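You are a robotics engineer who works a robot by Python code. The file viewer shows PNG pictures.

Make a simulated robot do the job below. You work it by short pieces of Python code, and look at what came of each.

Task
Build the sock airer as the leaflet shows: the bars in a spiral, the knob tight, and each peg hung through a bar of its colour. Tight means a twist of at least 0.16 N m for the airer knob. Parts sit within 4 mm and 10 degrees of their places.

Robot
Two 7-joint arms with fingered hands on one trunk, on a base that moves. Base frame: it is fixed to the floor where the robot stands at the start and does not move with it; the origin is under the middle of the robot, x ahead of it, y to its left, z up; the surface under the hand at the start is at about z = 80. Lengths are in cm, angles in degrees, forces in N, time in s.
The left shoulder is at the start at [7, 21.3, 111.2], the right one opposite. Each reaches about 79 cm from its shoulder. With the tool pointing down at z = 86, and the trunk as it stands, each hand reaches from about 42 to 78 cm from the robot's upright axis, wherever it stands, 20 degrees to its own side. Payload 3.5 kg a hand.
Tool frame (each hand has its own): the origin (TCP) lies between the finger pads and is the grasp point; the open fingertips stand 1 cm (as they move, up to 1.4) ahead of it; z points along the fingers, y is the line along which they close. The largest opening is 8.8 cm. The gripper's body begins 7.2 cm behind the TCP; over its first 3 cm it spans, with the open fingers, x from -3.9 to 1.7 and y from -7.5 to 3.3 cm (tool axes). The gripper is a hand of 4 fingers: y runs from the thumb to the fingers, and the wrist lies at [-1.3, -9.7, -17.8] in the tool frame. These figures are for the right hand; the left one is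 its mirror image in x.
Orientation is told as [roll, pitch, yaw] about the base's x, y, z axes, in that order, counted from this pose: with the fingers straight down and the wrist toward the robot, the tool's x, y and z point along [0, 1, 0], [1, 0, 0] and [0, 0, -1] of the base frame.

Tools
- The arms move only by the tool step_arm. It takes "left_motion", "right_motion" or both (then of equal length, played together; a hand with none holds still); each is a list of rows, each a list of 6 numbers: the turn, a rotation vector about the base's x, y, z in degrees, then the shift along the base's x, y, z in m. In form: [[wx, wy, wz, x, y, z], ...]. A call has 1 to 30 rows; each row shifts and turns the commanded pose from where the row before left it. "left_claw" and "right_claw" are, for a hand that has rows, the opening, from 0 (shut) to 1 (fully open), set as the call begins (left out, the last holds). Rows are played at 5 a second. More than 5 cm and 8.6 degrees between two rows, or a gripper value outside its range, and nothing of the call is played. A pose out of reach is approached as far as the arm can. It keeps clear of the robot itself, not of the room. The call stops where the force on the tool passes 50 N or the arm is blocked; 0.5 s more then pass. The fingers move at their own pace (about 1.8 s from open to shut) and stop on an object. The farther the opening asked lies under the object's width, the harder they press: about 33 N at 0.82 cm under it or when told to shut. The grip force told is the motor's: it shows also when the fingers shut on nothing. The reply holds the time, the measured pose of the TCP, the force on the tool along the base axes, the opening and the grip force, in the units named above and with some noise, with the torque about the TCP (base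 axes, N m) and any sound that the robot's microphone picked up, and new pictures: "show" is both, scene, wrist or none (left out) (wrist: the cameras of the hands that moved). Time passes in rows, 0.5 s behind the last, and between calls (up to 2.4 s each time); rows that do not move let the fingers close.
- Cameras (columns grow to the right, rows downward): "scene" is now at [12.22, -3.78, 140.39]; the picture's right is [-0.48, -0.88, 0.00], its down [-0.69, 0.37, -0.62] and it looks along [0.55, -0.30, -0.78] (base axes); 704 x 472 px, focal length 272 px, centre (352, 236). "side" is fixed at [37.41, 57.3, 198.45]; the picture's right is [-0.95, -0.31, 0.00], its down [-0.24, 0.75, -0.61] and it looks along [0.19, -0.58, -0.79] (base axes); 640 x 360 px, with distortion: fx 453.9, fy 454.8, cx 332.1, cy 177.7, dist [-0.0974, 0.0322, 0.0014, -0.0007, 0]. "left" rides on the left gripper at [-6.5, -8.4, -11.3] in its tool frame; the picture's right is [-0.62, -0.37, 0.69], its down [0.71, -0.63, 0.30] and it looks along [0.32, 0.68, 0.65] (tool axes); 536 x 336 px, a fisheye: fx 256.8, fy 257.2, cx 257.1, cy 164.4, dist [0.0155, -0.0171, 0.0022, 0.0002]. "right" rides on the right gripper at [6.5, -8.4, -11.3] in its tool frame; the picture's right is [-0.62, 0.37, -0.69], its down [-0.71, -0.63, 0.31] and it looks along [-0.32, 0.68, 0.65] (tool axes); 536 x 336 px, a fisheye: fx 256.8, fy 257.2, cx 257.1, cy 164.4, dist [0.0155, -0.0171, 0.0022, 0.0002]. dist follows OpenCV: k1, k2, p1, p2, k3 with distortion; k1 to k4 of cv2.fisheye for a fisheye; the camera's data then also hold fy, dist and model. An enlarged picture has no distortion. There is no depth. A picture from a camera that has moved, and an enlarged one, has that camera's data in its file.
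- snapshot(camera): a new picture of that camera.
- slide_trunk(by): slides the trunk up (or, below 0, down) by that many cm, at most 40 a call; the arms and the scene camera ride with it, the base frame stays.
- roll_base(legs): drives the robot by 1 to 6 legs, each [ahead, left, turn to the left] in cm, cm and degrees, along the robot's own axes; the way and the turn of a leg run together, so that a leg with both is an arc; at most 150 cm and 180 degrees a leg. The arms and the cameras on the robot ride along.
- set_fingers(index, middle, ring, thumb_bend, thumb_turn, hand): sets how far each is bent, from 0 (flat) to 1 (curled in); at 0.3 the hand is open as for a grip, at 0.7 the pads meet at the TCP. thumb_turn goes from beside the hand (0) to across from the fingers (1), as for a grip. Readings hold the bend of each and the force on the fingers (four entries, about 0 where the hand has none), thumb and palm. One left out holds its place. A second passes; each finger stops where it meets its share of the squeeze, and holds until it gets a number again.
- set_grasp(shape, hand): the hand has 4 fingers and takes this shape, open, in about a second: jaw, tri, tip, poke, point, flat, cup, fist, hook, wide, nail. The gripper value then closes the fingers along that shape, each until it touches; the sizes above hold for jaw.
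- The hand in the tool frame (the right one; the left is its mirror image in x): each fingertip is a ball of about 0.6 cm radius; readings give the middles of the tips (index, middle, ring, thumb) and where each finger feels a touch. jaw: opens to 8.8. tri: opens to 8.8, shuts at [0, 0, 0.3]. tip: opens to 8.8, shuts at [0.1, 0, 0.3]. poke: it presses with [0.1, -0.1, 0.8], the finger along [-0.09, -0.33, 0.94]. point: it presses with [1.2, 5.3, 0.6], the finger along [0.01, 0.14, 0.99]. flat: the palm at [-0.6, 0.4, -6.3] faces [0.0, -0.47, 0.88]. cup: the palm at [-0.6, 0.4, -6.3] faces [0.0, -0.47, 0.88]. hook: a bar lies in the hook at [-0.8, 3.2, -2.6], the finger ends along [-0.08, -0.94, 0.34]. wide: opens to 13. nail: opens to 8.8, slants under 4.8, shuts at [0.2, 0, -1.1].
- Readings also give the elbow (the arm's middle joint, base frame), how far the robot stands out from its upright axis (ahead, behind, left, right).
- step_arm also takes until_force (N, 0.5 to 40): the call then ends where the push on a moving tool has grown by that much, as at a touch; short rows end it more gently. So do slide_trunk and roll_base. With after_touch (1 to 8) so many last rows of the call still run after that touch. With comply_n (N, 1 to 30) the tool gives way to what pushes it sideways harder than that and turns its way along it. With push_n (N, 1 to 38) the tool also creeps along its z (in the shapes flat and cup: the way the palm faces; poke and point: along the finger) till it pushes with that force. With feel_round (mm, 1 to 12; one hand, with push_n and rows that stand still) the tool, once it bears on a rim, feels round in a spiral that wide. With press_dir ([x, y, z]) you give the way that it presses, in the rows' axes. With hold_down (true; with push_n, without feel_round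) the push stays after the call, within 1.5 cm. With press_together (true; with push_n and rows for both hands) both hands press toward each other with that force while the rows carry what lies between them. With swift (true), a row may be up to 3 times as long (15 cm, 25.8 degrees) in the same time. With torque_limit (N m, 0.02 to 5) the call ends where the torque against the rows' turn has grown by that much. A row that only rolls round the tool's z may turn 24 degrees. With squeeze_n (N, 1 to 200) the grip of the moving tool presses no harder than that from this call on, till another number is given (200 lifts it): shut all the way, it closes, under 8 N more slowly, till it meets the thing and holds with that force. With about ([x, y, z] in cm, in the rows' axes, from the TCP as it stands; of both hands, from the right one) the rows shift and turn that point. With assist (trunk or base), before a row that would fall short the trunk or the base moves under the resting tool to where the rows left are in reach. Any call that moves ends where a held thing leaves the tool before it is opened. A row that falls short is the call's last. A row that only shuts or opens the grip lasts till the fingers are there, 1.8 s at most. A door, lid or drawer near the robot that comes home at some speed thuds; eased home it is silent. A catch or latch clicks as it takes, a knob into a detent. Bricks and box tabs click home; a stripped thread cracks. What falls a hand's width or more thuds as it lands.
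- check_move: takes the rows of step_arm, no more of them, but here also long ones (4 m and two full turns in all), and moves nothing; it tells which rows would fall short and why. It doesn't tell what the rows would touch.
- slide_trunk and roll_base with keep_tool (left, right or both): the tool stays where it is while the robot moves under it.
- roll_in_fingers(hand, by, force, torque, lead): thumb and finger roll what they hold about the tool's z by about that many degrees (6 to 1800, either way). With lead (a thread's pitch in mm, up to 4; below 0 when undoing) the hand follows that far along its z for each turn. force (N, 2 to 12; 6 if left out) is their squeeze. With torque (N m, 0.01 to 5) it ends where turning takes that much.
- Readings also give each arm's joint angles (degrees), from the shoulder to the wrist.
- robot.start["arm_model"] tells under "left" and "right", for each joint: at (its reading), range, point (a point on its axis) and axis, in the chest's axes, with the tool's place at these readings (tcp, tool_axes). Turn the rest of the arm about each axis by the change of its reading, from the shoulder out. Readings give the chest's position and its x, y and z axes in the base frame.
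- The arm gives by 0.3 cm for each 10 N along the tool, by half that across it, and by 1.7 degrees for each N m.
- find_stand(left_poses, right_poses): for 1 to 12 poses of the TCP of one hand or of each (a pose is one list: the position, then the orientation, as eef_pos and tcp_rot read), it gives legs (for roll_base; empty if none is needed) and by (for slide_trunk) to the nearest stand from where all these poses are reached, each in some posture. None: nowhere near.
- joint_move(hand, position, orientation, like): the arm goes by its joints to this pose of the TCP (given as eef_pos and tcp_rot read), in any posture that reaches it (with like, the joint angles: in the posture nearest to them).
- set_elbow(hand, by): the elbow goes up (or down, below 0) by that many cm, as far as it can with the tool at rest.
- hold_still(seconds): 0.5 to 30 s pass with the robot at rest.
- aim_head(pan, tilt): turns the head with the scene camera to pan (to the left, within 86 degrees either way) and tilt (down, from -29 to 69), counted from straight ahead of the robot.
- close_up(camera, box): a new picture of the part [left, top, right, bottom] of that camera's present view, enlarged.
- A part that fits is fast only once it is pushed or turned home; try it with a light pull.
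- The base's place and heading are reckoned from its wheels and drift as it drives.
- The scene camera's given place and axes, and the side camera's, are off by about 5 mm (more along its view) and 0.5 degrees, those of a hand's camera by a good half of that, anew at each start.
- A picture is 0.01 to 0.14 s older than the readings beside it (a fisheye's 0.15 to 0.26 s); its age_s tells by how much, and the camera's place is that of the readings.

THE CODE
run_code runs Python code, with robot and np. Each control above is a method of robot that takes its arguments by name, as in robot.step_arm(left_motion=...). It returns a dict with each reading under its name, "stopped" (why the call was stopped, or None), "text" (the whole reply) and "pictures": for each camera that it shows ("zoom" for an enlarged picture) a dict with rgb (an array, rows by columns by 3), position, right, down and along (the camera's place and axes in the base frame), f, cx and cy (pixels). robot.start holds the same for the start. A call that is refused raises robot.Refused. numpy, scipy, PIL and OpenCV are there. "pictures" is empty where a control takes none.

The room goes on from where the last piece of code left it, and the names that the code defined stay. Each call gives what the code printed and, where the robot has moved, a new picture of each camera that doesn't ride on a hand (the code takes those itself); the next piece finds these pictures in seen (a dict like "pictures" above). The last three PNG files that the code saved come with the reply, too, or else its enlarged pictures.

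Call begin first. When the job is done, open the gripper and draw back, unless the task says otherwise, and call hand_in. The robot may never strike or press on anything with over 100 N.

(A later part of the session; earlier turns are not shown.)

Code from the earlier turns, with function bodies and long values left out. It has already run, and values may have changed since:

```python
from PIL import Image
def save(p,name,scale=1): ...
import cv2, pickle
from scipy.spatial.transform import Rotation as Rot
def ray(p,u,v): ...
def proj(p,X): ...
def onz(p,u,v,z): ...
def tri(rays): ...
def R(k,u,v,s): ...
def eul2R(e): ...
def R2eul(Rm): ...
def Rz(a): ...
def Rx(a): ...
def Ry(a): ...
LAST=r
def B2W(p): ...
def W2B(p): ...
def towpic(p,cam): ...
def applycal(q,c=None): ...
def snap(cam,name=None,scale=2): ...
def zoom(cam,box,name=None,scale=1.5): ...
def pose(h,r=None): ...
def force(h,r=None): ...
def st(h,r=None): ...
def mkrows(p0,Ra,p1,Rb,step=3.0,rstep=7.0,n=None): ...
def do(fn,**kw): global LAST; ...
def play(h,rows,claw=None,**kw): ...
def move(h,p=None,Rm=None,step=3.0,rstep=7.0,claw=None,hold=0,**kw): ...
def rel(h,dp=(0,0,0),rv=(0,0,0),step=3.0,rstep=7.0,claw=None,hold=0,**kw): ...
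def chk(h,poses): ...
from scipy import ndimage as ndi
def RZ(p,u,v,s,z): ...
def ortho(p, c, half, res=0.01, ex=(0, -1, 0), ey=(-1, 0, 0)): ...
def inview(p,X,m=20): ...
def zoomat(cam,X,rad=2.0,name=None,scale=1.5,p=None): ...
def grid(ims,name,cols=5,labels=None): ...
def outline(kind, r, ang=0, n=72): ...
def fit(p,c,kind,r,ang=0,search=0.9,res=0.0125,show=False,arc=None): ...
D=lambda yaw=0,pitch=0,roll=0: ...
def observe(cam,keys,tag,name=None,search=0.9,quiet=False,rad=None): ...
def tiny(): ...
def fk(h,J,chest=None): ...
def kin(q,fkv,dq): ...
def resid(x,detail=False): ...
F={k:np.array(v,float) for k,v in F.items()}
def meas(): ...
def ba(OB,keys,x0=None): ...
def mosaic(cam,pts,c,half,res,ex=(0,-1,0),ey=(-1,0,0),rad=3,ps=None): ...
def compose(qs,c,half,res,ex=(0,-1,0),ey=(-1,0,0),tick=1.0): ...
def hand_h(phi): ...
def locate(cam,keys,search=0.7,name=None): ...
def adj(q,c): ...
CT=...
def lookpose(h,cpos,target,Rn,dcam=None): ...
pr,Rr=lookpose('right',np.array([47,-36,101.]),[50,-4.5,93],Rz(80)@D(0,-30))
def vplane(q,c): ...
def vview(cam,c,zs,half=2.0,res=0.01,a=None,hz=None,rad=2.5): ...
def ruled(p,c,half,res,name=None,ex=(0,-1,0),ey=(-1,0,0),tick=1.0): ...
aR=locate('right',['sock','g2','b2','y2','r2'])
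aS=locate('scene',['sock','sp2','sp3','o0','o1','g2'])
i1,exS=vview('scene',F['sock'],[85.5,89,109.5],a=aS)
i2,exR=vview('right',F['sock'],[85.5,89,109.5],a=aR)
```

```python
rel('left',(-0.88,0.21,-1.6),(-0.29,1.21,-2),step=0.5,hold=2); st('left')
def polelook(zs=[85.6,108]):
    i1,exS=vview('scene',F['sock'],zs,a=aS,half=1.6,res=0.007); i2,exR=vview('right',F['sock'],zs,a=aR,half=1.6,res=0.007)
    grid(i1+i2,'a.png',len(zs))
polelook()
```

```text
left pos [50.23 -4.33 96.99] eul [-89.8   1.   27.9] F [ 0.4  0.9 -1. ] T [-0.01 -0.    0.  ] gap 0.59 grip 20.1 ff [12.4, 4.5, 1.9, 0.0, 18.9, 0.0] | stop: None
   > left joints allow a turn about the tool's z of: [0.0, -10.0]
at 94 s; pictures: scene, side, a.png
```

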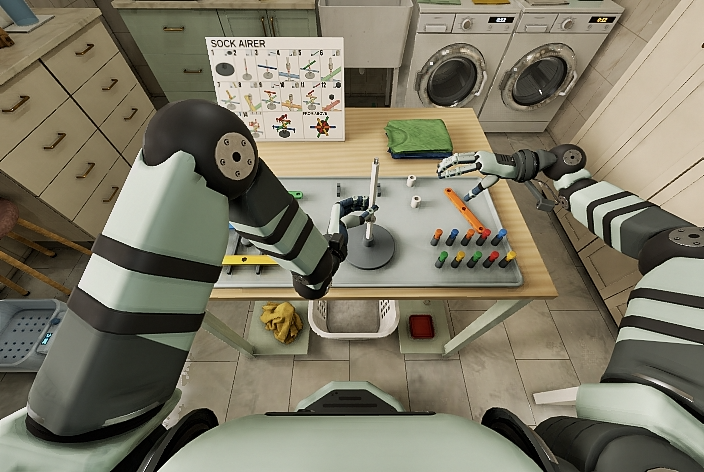

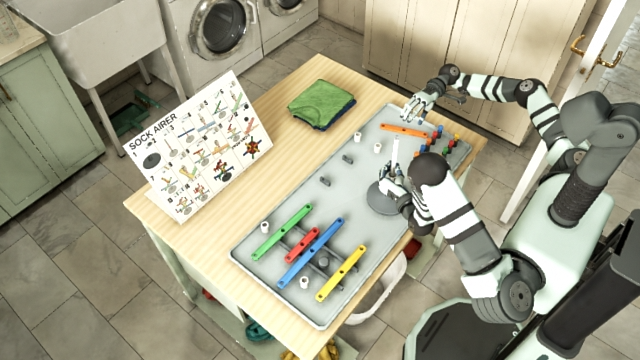

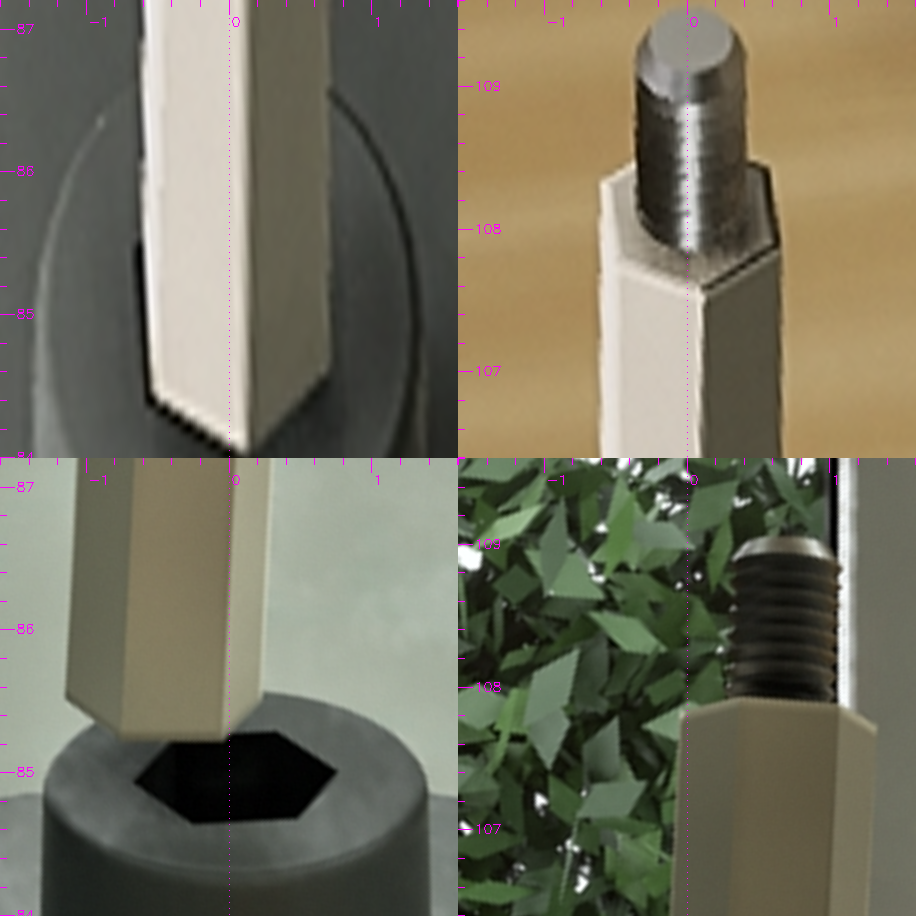

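```python
ims=[]
for i in range(4):
    do('hold_still',seconds=1.0); print(LAST['left_fingertips'],LAST['left_touch'],LAST['left_finger forces'])
    i2,_=vview('right',F['sock'],[85.6,108],a=aR,half=1.6,res=0.012); ims+=i2
grid(ims[0::2]+ims[1::2],'a.png',4)
```

```text
[[-0.67, 0.77, 0.3], [0.97, 0.81, 0.32], [2.36, 0.8, -0.09], [-0.05, -1.08, 0.23]] [[-0.74, 0.54, 0.27], [0.94, 0.36, 0.36], [2.36, 0.37, -0.04], [0.0, -0.76, 0.23]] [12.4, 4.6, 1.8, 0.0, 18.9, 0.0]
[[-0.67, 0.77, 0.3], [0.97, 0.81, 0.32], [2.36, 0.8, -0.09], [-0.05, -1.08, 0.23]] [[-0.68, 0.51, 0.29], [0.85, 0.49, 0.38], [2.3, 0.39, -0.14], [0.03, -0.71, 0.24]] [12.7, 4.7, 1.9, 0.1, 19.5, 0.1]
[[-0.67, 0.77, 0.3], [0.97, 0.81, 0.32], [2.36, 0.8, -0.09], [-0.05, -1.08, 0.23]] [[-0.66, 0.48, 0.29], [0.88, 0.49, 0.32], [2.37, 0.38, -0.08], [-0.06, -0.67, 0.18]] [12.6, 4.9, 1.8, 0.0, 19.4, 0.0]
[[-0.67, 0.77, 0.3], [0.97, 0.81, 0.32], [2.36, 0.8, -0.09], [-0.05, -1.08, 0.23]] [[-0.76, 0.46, 0.33], [0.91, 0.44, 0.3], [2.36, 0.35, -0.16], [0.01, -0.72, 0.22]] [12.7, 4.8, 1.8, 0.1, 19.4, 0.1]
at 98 s; pictures: scene, side, a.png
```

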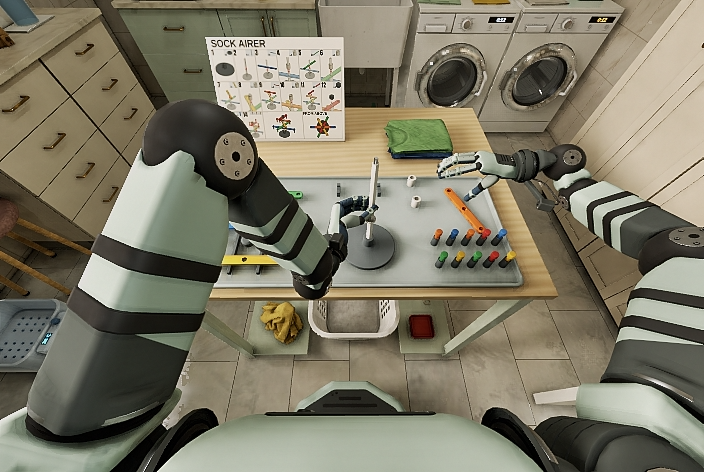

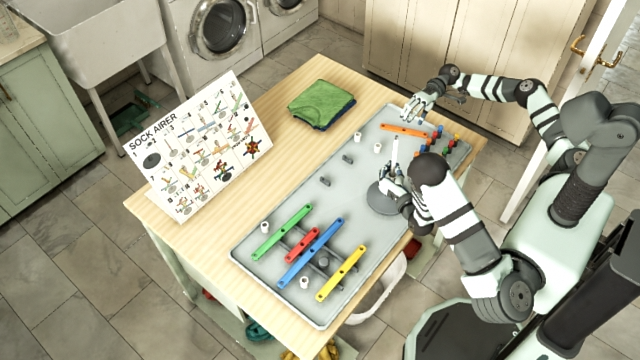

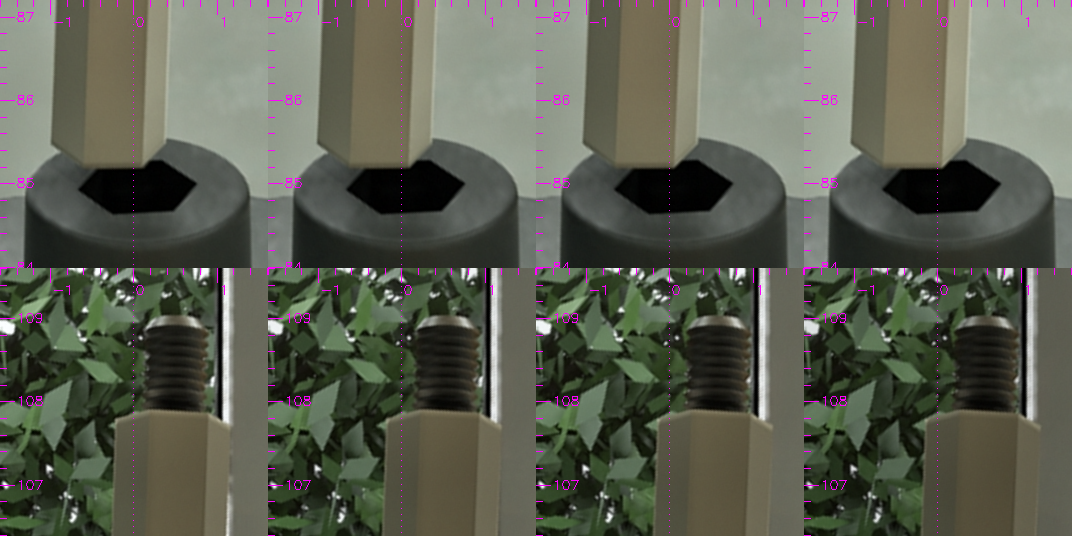

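```python
rel('left',(-0.10,0.04,0),(-0.2,-2.1,0),rstep=0.5,hold=5); st('left'); print(LAST['left_fingertips'])
polelook()
```

```text
left pos [49.89 -4.47 96.96] eul [-91.1  -0.8  27.8] F [-0.   0.9 -0.4] T [-0.   -0.02  0.  ] gap 0.57 grip 20.0 ff [12.9, 4.7, 1.4, 0.0, 18.9, 0.0] | stop: None
   > left joints allow a turn about the tool's z of: [0.0, -20.0]
[[-0.67, 0.77, 0.3], [0.96, 0.89, 0.29], [2.2, 0.87, -0.04], [-0.12, -1.16, 0.21]]
at 100 s; pictures: scene, side, a.png
```

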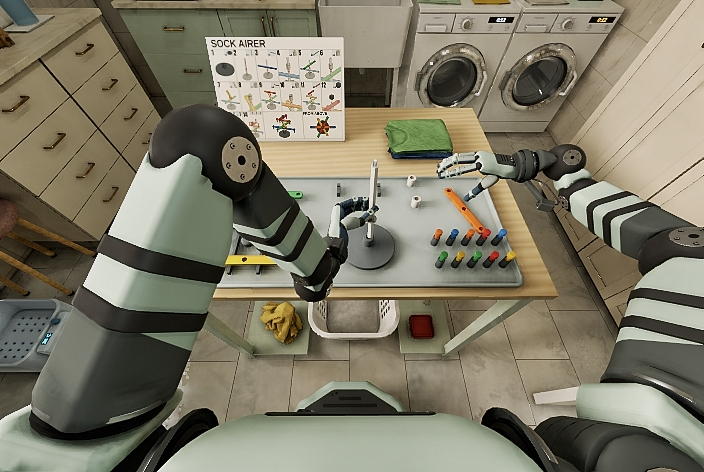

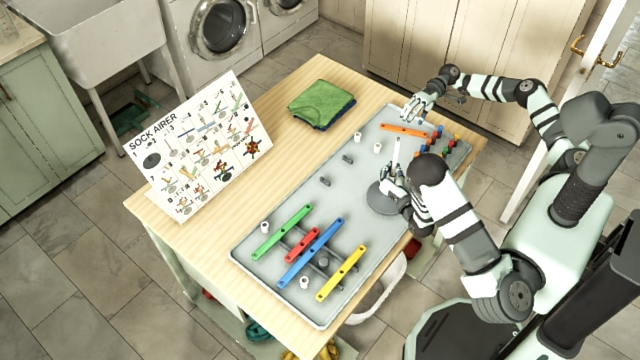

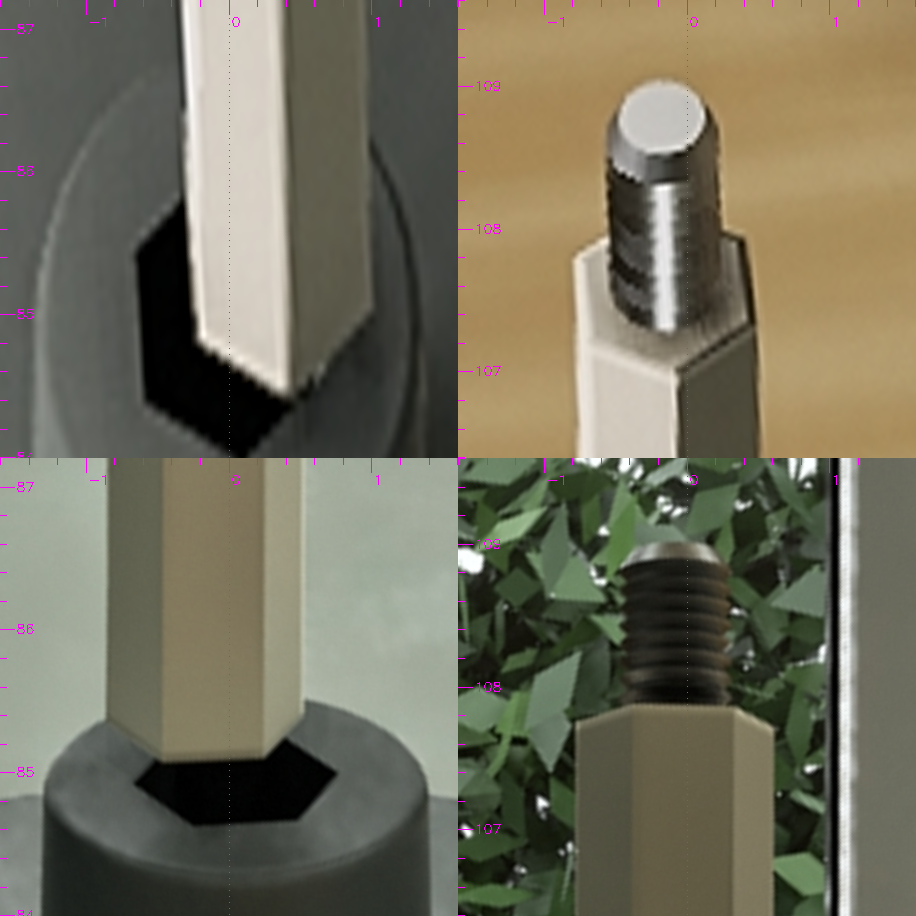

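```python
def profile(q,c,z0,z1,half=1.8,res=0.005):
    ex,d=vplane(q,c); im=ortho(q,[c[0],c[1],(z0+z1)/2],(half,(z1-z0)/2),res,ex=ex,ey=(0,0,-1)).astype(np.float32)
    g=ndi.gaussian_filter1d(im.mean(0),2,axis=0,order=1); return np.arange(len(g))*res-half,np.sqrt(np.linalg.norm(g,axis=1)),ex
def edgepos(q,c,z0,z1,pat,rng=0.9):
    s,g,ex=profile(q,c,z0,z1); g=ndi.gaussian_filter1d(g,3); t=np.arange(-rng,rng,0.005)
    sc=sum(np.interp(t+e,s,g) for e in pat); return t[sc.argmax()],ex
def poleoff(z=86.6,zt=None):
    X=np.r_[F['sock'][:2],z]; A=[];b=[]
    for cam,a,pat in(('scene',aS,[-0.64,0.07,0.64]),('right',aR,[-0.69,-0.28,0.42,0.69])):
        q=adj(zoomat(cam,X,rad=2.2),a); t,ex=edgepos(q,X,z-0.3,z+0.3,pat); A.append(ex[:2]); b.append(t)
    return np.linalg.solve(A,b)
for i in range(4):
    d=poleoff(); print(d,poleoff(106))
    if np.linalg.norm(d)<0.03: break
    rel('left',(-d[0],-d[1],0),step=0.1,hold=3)
print(poleoff()); polelook()
```

```text
[-0.19 -0.31] [-0.08  0.13]
[0.07 0.06] [0.03 0.54]
[-0.13 -0.04] [0.05 0.45]
[-0.   -0.04] [0.16 0.45]
[0.01 0.01]
at 105 s; pictures: scene, side, a.png
```

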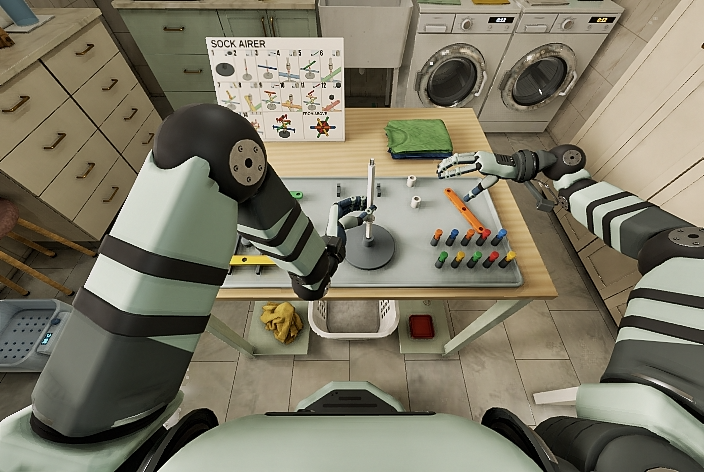

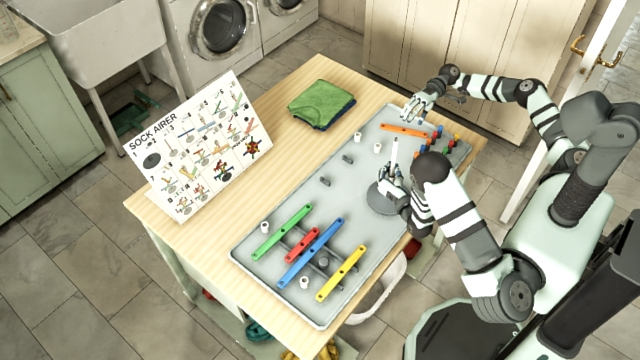

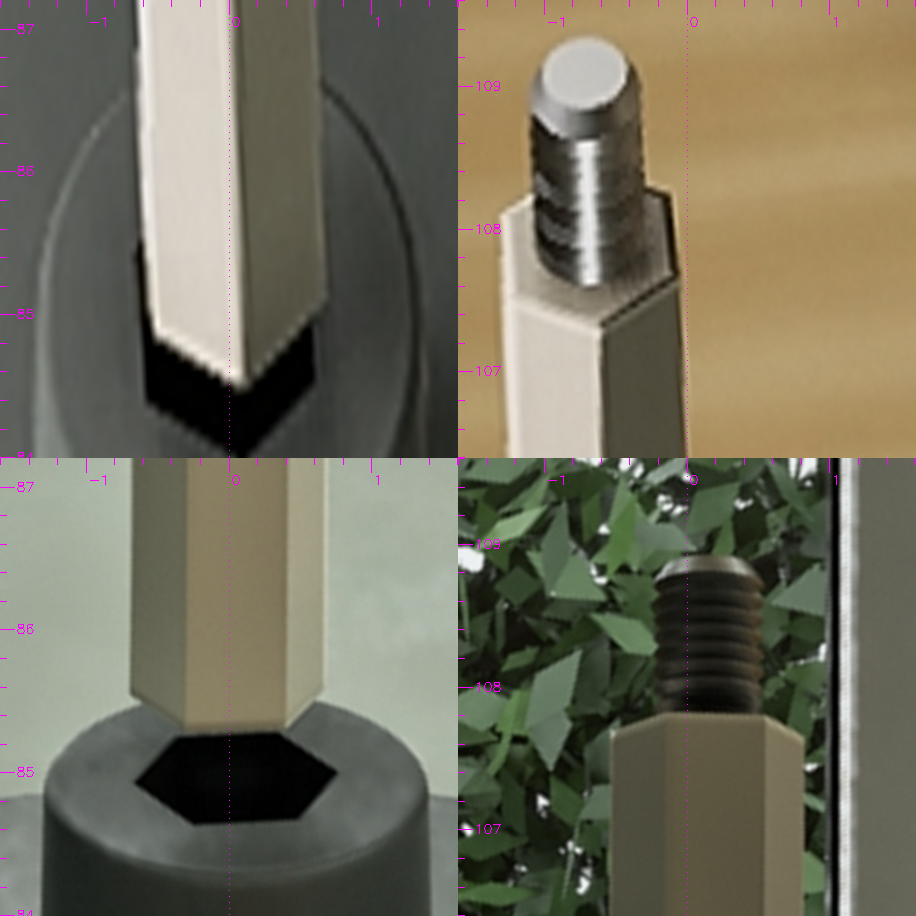

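```python
rel('left',(0,0,-1.0),step=0.2,until_force=3); st('left')
print(poleoff(),poleoff(105)); polelook([85.3,107])
```

```text
left pos [50.15 -3.89 95.96] eul [-91.1  -0.8  27.8] F [ 0.3 -0.1  0.1] T [-0.01 -0.01 -0.01] gap 0.58 grip 19.9 ff [12.9, 4.0, 3.0, 0.1, 19.7, 0.0] | stop: None
   > left joints allow a turn about the tool's z of: [0.0, -20.0]
[0.06 0.06] [0.27 0.69]
at 106 s; pictures: scene, side, a.png
```

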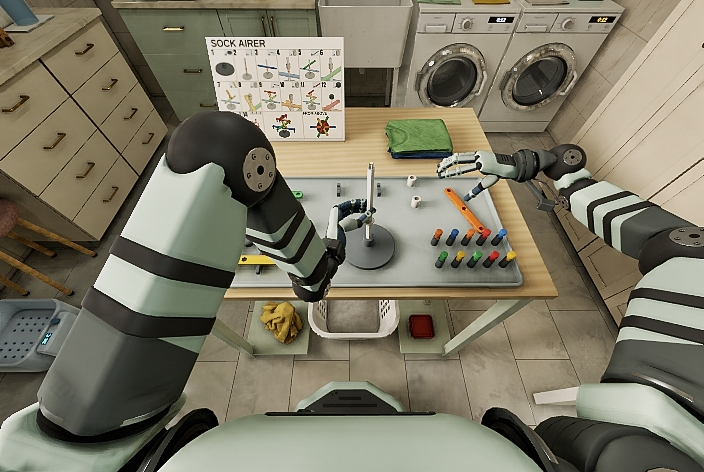

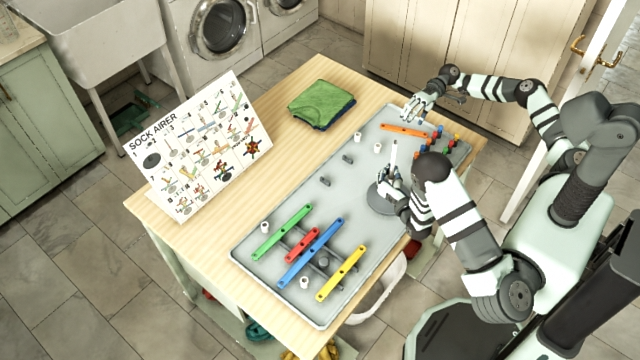

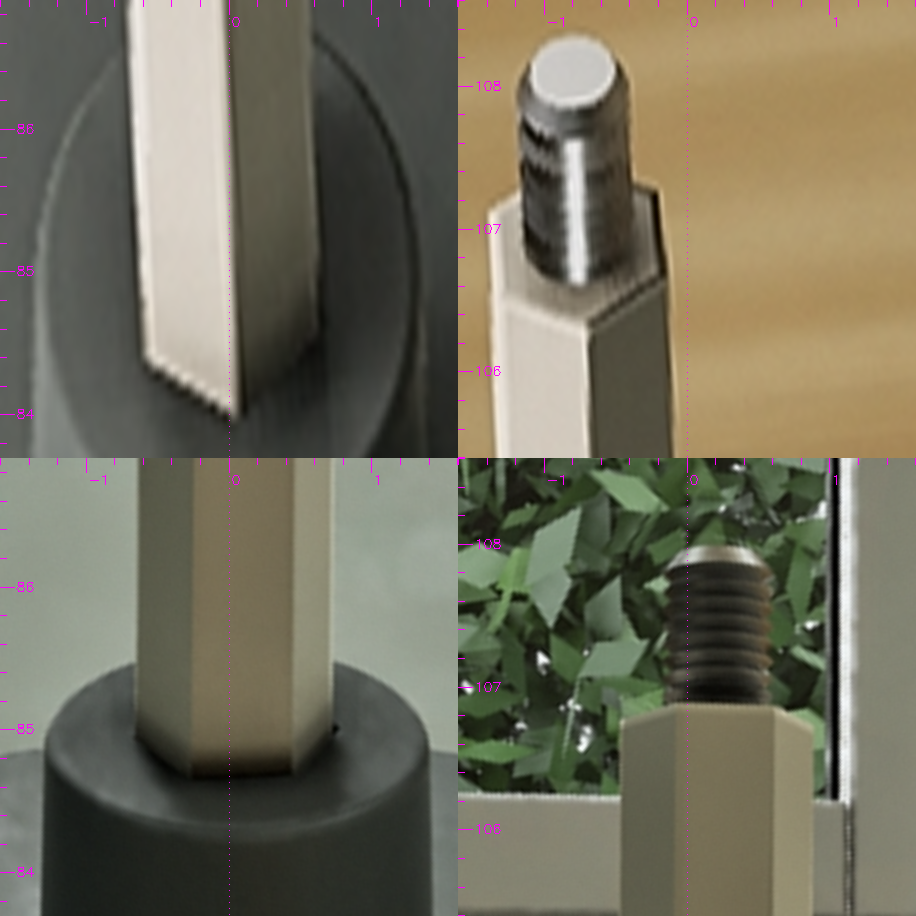

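```python
rel('left',(-0.15,-0.38,-0.2),(1.9,-0.75,0),step=0.1,rstep=0.5); st('left'); print(poleoff(105))
rel('left',(0,0,-4.5),step=0.25,until_force=5); st('left')
print(poleoff(101)); polelook([86.5,103.5])
```

```text
left pos [50.05 -4.29 95.66] eul [-89.6  -2.4  27.7] F [ 0.5  0.8 -0.4] T [ 0.07 -0.04 -0.02] gap 0.58 grip 20.1 ff [12.8, 4.1, 3.1, 0.1, 19.8, 0.0] | stop: None
   > left joints allow a turn about the tool's z of: [40.0, -230.0]
[ 0.11 -0.13]
left pos [50.13 -4.35 93.37] eul [-89.8  -2.6  27.8] F [0.7 0.2 0.8] T [ 0.02  0.02 -0.02] gap 0.58 grip 20.0 ff [12.7, 4.1, 2.8, 0.0, 19.6, 0.0] | stop: stopped in row 12 (left hand): the force on the tool changed by as much as was asked; the commanded pose now lies on the row's line, as far along as the tool got
   > left joints allow a turn about the tool's z of: [30.0, -20.0]
   > heard: snap
   > stopped in row 12 (left hand): the force on the tool changed by as much as was asked; the commanded pose now lies on the row's line, as far along as the tool got
[ 0.06 -0.02]
at 110 s; pictures: scene, side, a.png
```

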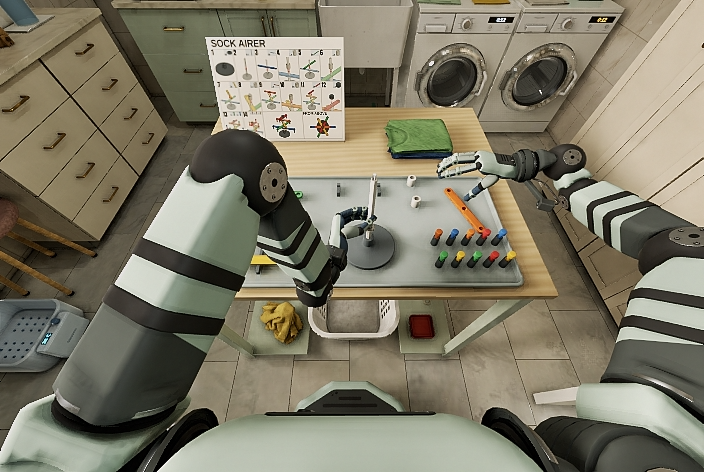

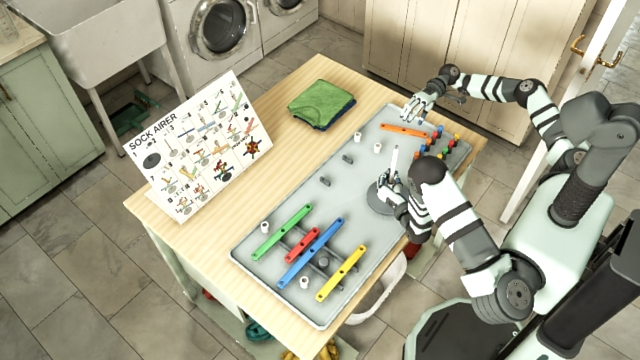

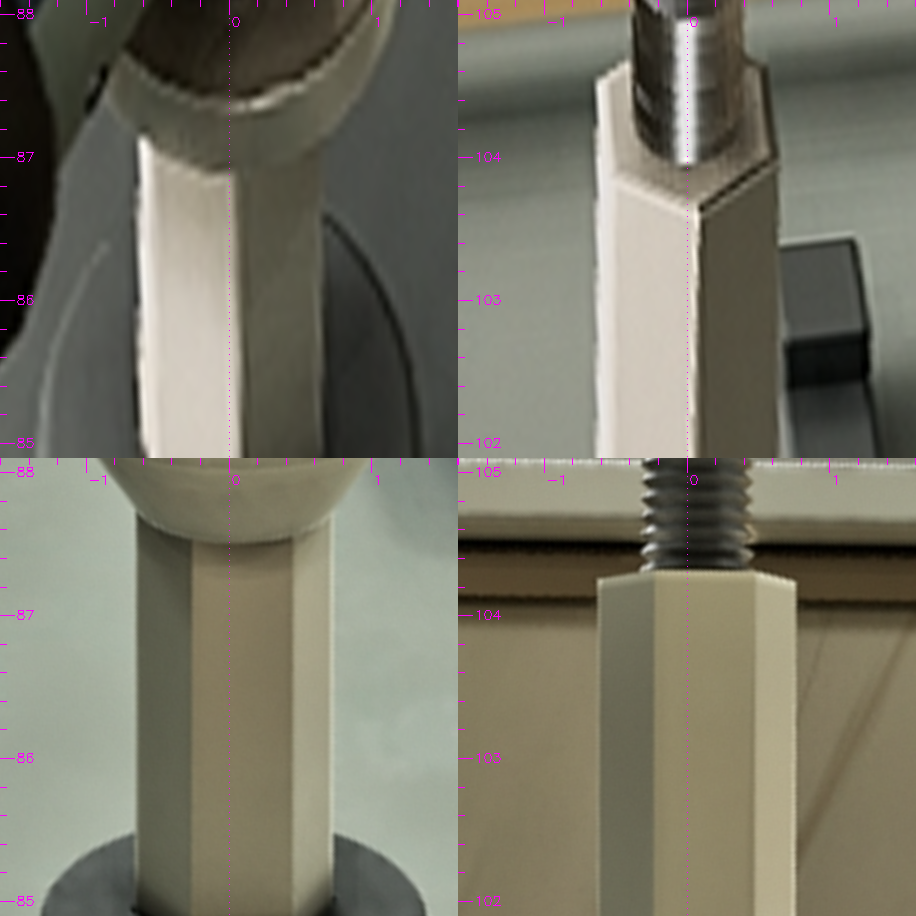

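```python
rel('left',(0,0,-0.8),step=0.08,until_force=10); st('left')
do('hold_still',seconds=1); print(LAST['left_mean force'])
polelook([86.5,104.3])
```

```text
left pos [50.11 -4.38 93.33] eul [-89.8  -2.6  27.8] F [-0.9  0.5  3.4] T [-0.02 -0.05  0.02] gap 0.62 grip 20.0 ff [13.4, 4.2, 3.3, 0.0, 20.7, 0.1] | stop: stopped in row 8 (left hand): the force on the tool changed by as much as was asked; the commanded pose now lies on the row's line, as far along as the tool got
   > left joints allow a turn about the tool's z of: [30.0, -20.0]
   > stopped in row 8 (left hand): the force on the tool changed by as much as was asked; the commanded pose now lies on the row's line, as far along as the tool got
[0.26, 1.25, 3.62]
at 113 s; pictures: scene, side, a.png
```

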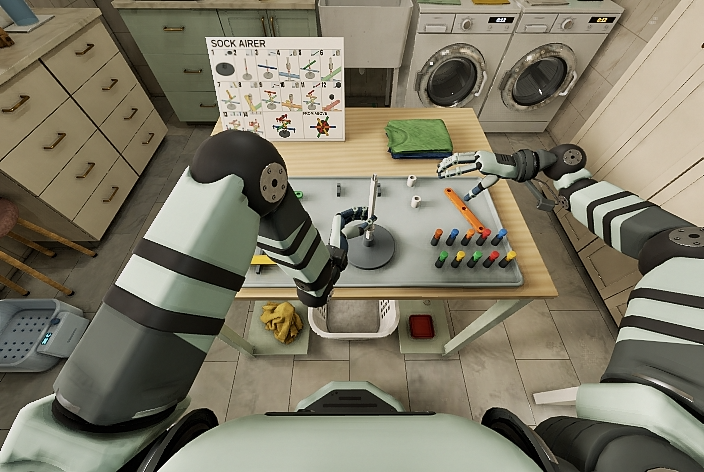

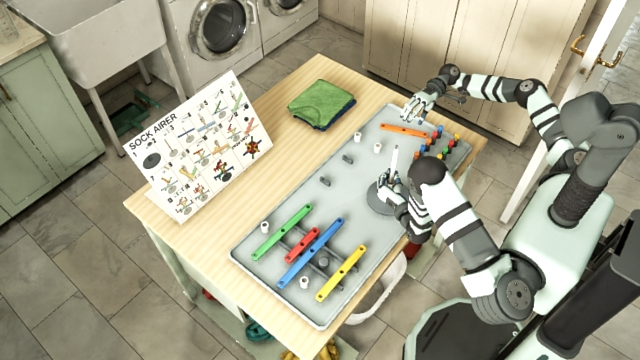

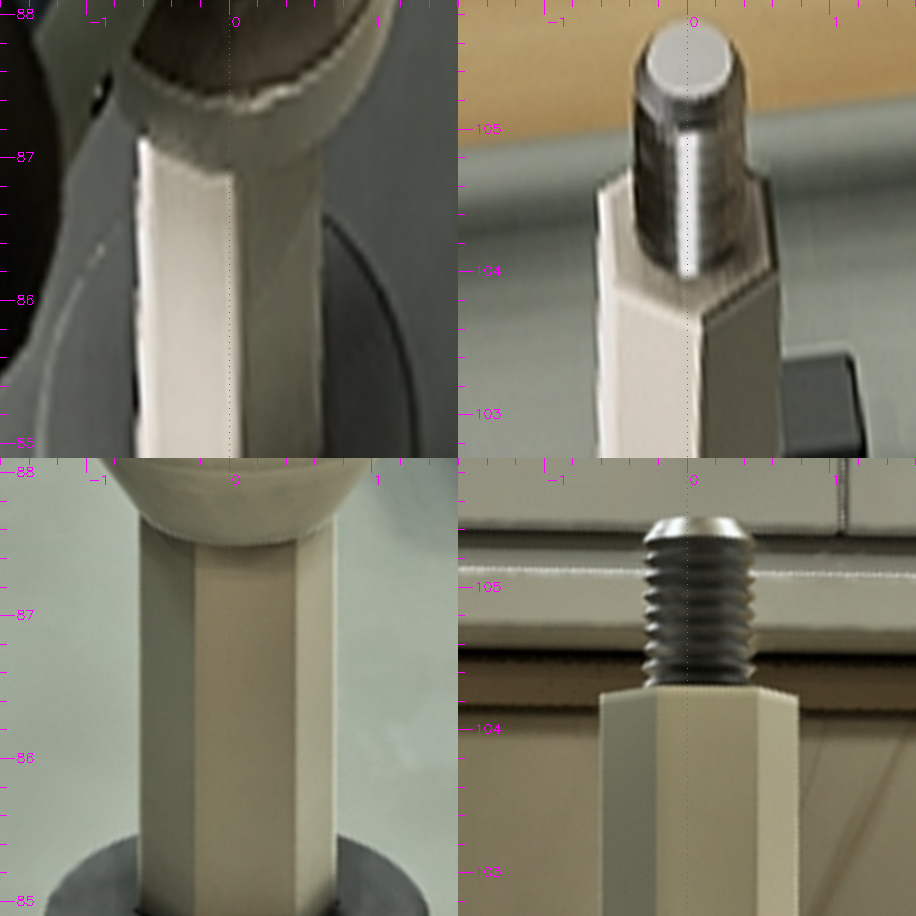

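```python
rel('left',(0,0,0.08),hold=1)
rel('left',claw=0.45,hold=5); st('left')
p0,Rm=pose('left')
rel('left',-Rm[:,2]*7+[0,0,1],step=1.5); rel('left',(2,6,8),step=3); st('left')
move('left',[56,28,99],D(0),hold=2); st('left'); print(LAST['left_joint angles'])
polelook([86.5,104.3]); print(poleoff(86.4),poleoff(102))
```

```text
left pos [50.16 -4.44 93.37] eul [-89.8  -2.4  27.8] F [-0.1 -0.7  0.3] T [0.   0.02 0.01] gap 3.99 grip 0.0 ff [0.0, 0.0, 0.0, 0.1, 0.0, 0.0] | stop: None
   > left joints allow a turn about the tool's z of: [30.0, -20.0]
left pos [49.44 -3.11 93.55] eul [-89.8  -2.4  27.8] F [0.2 0.1 0. ] T [ 0.02 -0.    0.  ] gap 3.99 grip 0.0 ff [0.0, 0.1, 0.0, 0.1, 0.0, 0.1] | stop: None
   > left hand out of reach, approached as far as the arm can: row 1 (row 1: the arm would meet the robot's body; short by 2.6 cm and 0.0 degrees)
   > left joints allow a turn about the tool's z of: [0.0, -10.0]
left pos [49.44 -3.1  93.56] eul [-89.8  -2.4  27.8] F [-0.3 -0.6 -0.9] T [-0.01  0.02  0.02] gap 3.99 grip 0.1 ff [0.0, 0.0, 0.0, 0.1, 0.0, 0.1] | stop: None
   > left hand out of reach, approached as far as the arm can: row 1 (row 1: the arm would meet the robot's body; short by 2.3 cm and 7.0 degrees)
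   > left joints allow a turn about the tool's z of: [0.0, -10.0]
[118.4, -21.4, 14.3, 119.7, -0.4, 94.9, 84.7]
[ 0.03 -0.  ] [ 0.05 -0.01]
at 118 s; pictures: scene, side, a.png
```

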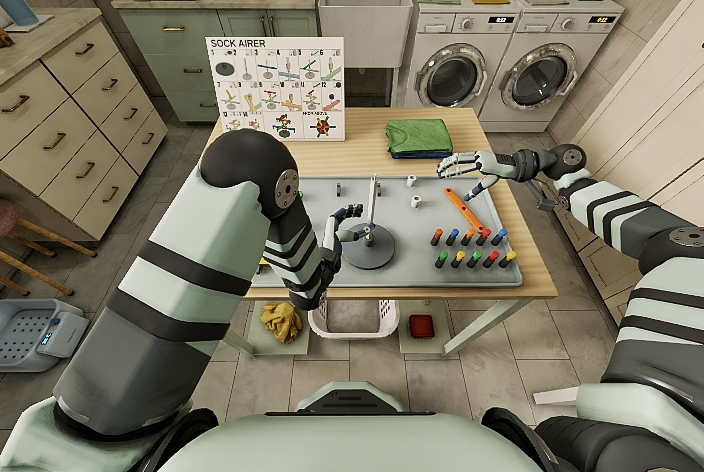

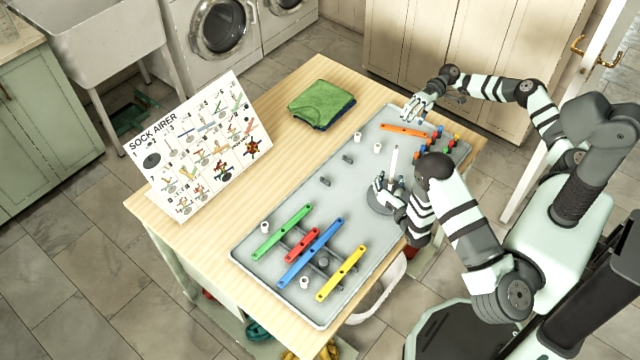

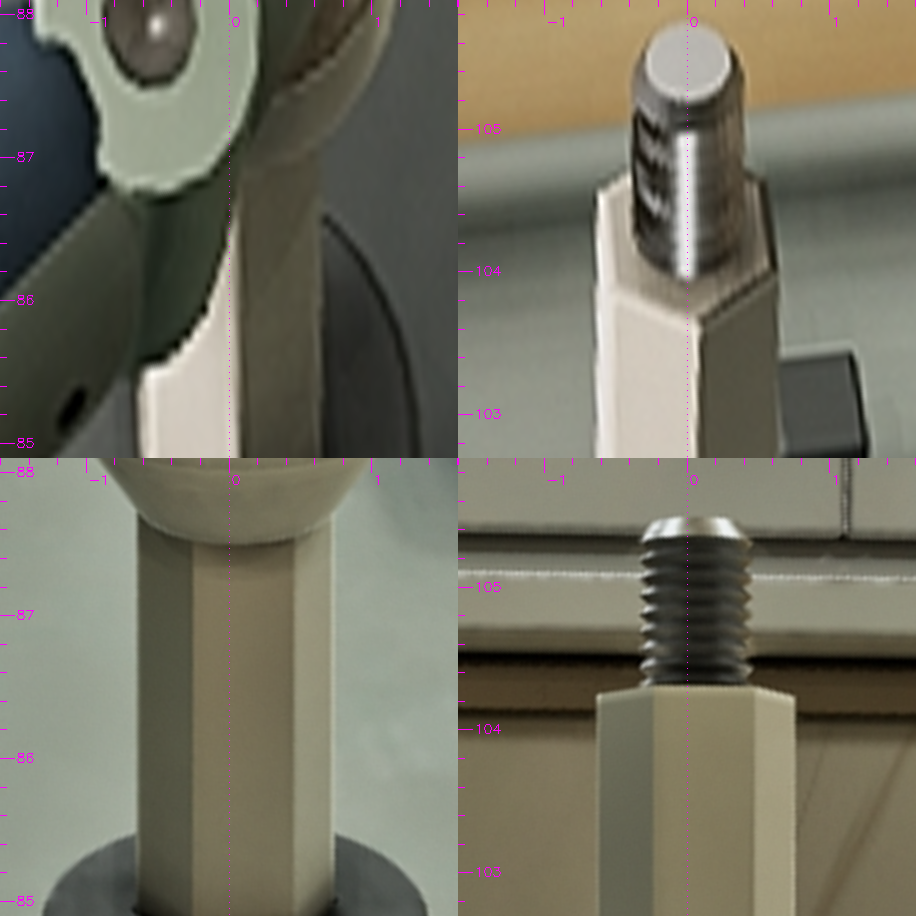

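```python
class Short(Exception): pass
def play(h,rows,claw=None,ok=False,**kw):
    r=None
    for i in range(0,len(rows),30):
        k=dict(kw); k[h+'_motion']=[[float(x) for x in row] for row in rows[i:i+30]]
        if claw is not None and i==0: k[h+'_claw']=float(claw)
        r=do('step_arm',**k)
        if 'out of reach' in r['text'] and not ok: st(h); raise Short('out of reach')
        if r['stopped']:
            if not ok and not any(a in kw for a in('until_force','torque_limit','feel_round')): st(h); raise Short(r['stopped'])
            break
    return r
def chk(h,poses):
    p0,Ra=pose(h); rows=[]
    for p,Rm in poses:
        rows+=mkrows(p0,Ra,p,Rm,n=1); p0,Ra=np.asarray(p,float),Rm
    return robot.check_move(**{h+'_motion':[[float(x) for x in row] for row in rows]})['text'].split('\n')[0]
p0,Rm=pose('left'); print(B2W(LAST['left_elbow']))
for d,a in [((0,3,0),0),((0,3,0),-10),((0,3,0),-20),((0,0,3),0),((0,0,0),-15),((1,4,3),-20)]:
    print(d,a,chk('left',[(p0+d,Rz(a)@Rm)]))
```

```text
[ 32.04  10.15 121.18]
(0, 3, 0) 0 left hand would fall short: row 1 (row 1: the arm would meet the robot's body; short by 3.0 cm and 0.0 degrees; another posture of the arm reaches the last pose; with assist the robot looks for a place from which the rows are in reach)
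(0, 3, 0) -10 left hand would fall short: row 1 (row 1: the arm would meet the robot's body; short by 3.0 cm and 10.0 degrees; another posture of the arm reaches the last pose; with assist the robot looks for a place from which the rows are in reach)
(0, 3, 0) -20 left hand would fall short: row 1 (row 1: the arm would meet the robot's body; short by 3.0 cm and 20.0 degrees; another posture of the arm reaches the last pose; with assist the robot looks for a place from which the rows are in reach)
(0, 0, 3) 0 every row is in reach
(0, 0, 0) -15 left hand would fall short: row 1 (row 1: the arm would meet the robot's body; short by 0.0 cm and 16.0 degrees; another posture of the arm reaches the last pose; with assist the robot looks for a place from which the rows are in reach)
(1, 4, 3) -20 left hand would fall short: row 1 (row 1: the arm would meet the robot's body; short by 5.1 cm and 20.0 degrees; another posture of the arm reaches the last pose; with assist the robot looks for a place from which the rows are in reach)
at 118 s; pictures: scene, side
```

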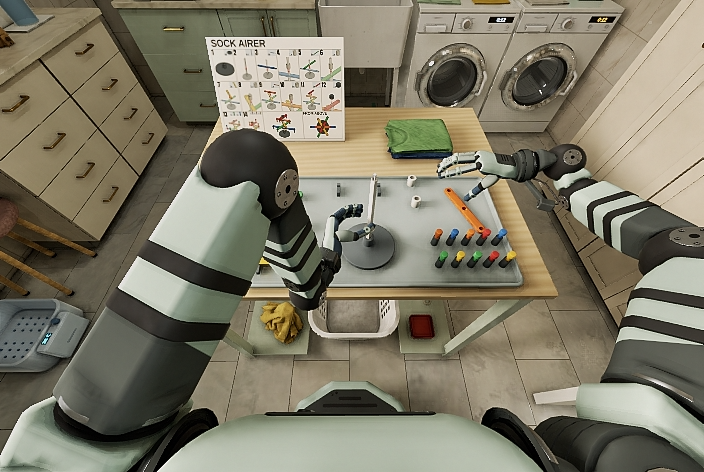

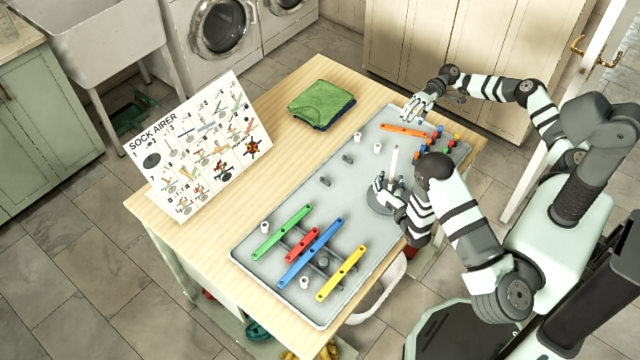

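```python
print(chk('left',[(p0+[0,0,18],Rm),([54,10,110],hand_h(-60)),([56,28,100],D(0))]))
print(chk('left',[(p0+[0,0,6],Rm),(p0+[0,6,8],Rm),([56,28,100],D(0))]))
print(chk('left',[(p0+[0,0,10],Rm),(p0+[0,6,12],Rm),([56,28,100],D(0))]))
```

```text
left hand would fall short: row 2 (row 2: the arm would meet the robot's body; short by 10.5 cm and 2.0 degrees; another posture of the arm reaches the last pose; with assist the robot looks for a place from which the rows are in reach)
left hand would fall short: row 2, 3 (row 2: the arm would meet the robot's body; short by 4.7 cm and 0.0 degrees; another posture of the arm reaches the last pose; with assist the robot looks for a place from which the rows are in reach)
left hand would fall short: row 2, 3 (row 2: the arm would meet the robot's body; short by 4.9 cm and 0.0 degrees; another posture of the arm reaches the last pose; with assist the robot looks for a place from which the rows are in reach)
at 118 s; pictures: scene, side
```

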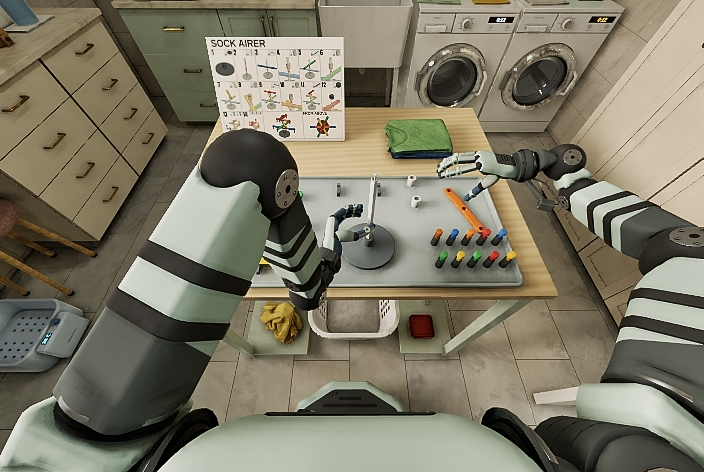

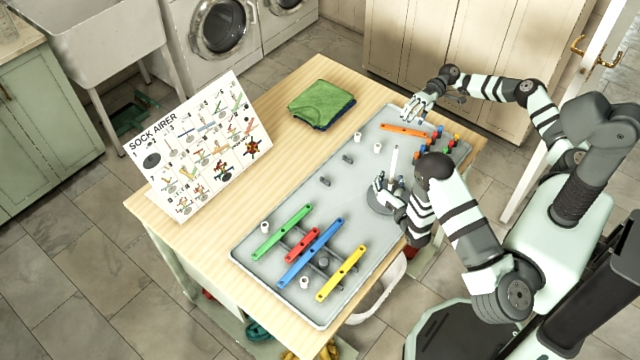

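```python
print(chk('left',[(p0+[0,0,20],Rm)]))
rel('left',(0,0,20),step=1.5,until_force=4); st('left'); print(LAST['left_joint angles'],B2W(LAST['left_elbow']))
p0,Rm=pose('left')
print(chk('left',[([54,10,113],hand_h(-60)),([56,28,100],D(0))]))
print(chk('left',[([58,0,114],D(-20,-30)),([56,28,100],D(0))]))
print(chk('left',[([60,-3,114],Rm),([58,10,112],D(-20,-30)),([56,28,100],D(0))]))
```

```text
every row is in reach
left pos [ 49.37  -3.09 113.66] eul [-89.8  -2.4  27.8] F [ 0.5 -0.8  0. ] T [-0.03  0.01 -0.01] gap 3.99 grip 0.1 ff [0.1, 0.0, 0.0, 0.1, 0.0, 0.1] | stop: None
   > left joints allow a turn about the tool's z of: [10.0, -200.0]
[149.6, 8.4, 39.1, 132.9, 14.8, 66.6, 76.6] [ 23.39  24.09 135.16]
every row is in reach
every row is in reach
every row is in reach
at 127 s; pictures: scene, side
```

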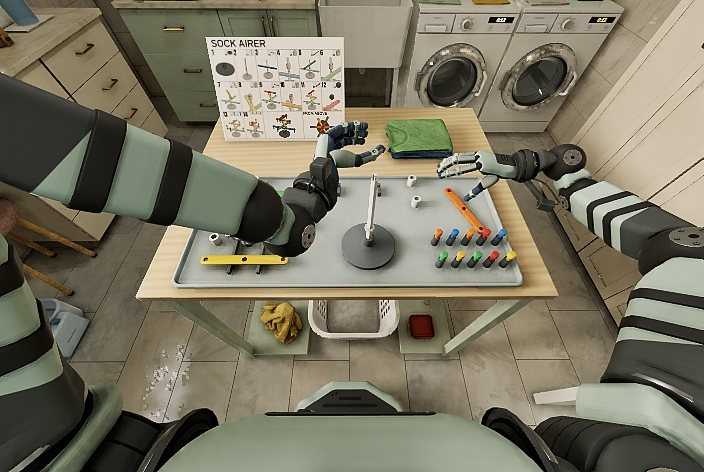

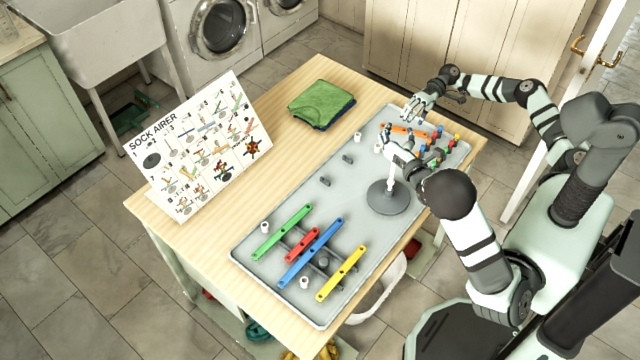

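```python
move('left',[54,12,114],hand_h(-60)); move('left',[56,32,104],D(0)); move('left',[56,35,96],D(0),hold=2); st('left'); print(LAST['left_joint angles'])
aL=locate('left',['b1','g1','r1','sp0','b2','g0'])
QL=[adj(q,aL) for q in mosaic('left',[[x,y,82] for x in (51,57,63) for y in (22,27,33)],0,0,0,rad=3.5)]
a=compose(QL,[57,28,81.64],(9,9),0.02); grid([a],'a.png',1)
q=zoomat('scene',[51.3,26.3,82],rad=3,name='b.png',scale=1.2)
```

```text
left pos [55.81 35.14 96.1 ] eul [-0.3 -0.1 -0.1] F [0.5 0.1 0.7] T [-0.01 -0.    0.  ] gap 3.99 grip 0.0 ff [0.0, 0.1, 0.0, 0.1, 0.0, 0.1] | stop: None
   > left joints allow a turn about the tool's z of: [80.0, -160.0]
[140.9, 3.1, -32.2, 99.7, -30.9, -5.2, -8.1]
locate left [('b1', [-0.01, -0.03]), ('g1', [0.01, -0.02]), ('r1', [-0.01, -0.03]), ('sp0', [-0.04, -0.01]), ('g0', [0.02, 0.02])] adj [-0.01  0.02  0.09  0.03  0.06  0.02] cost 1.1
at 133 s; pictures: scene, side, a.png, b.png
```

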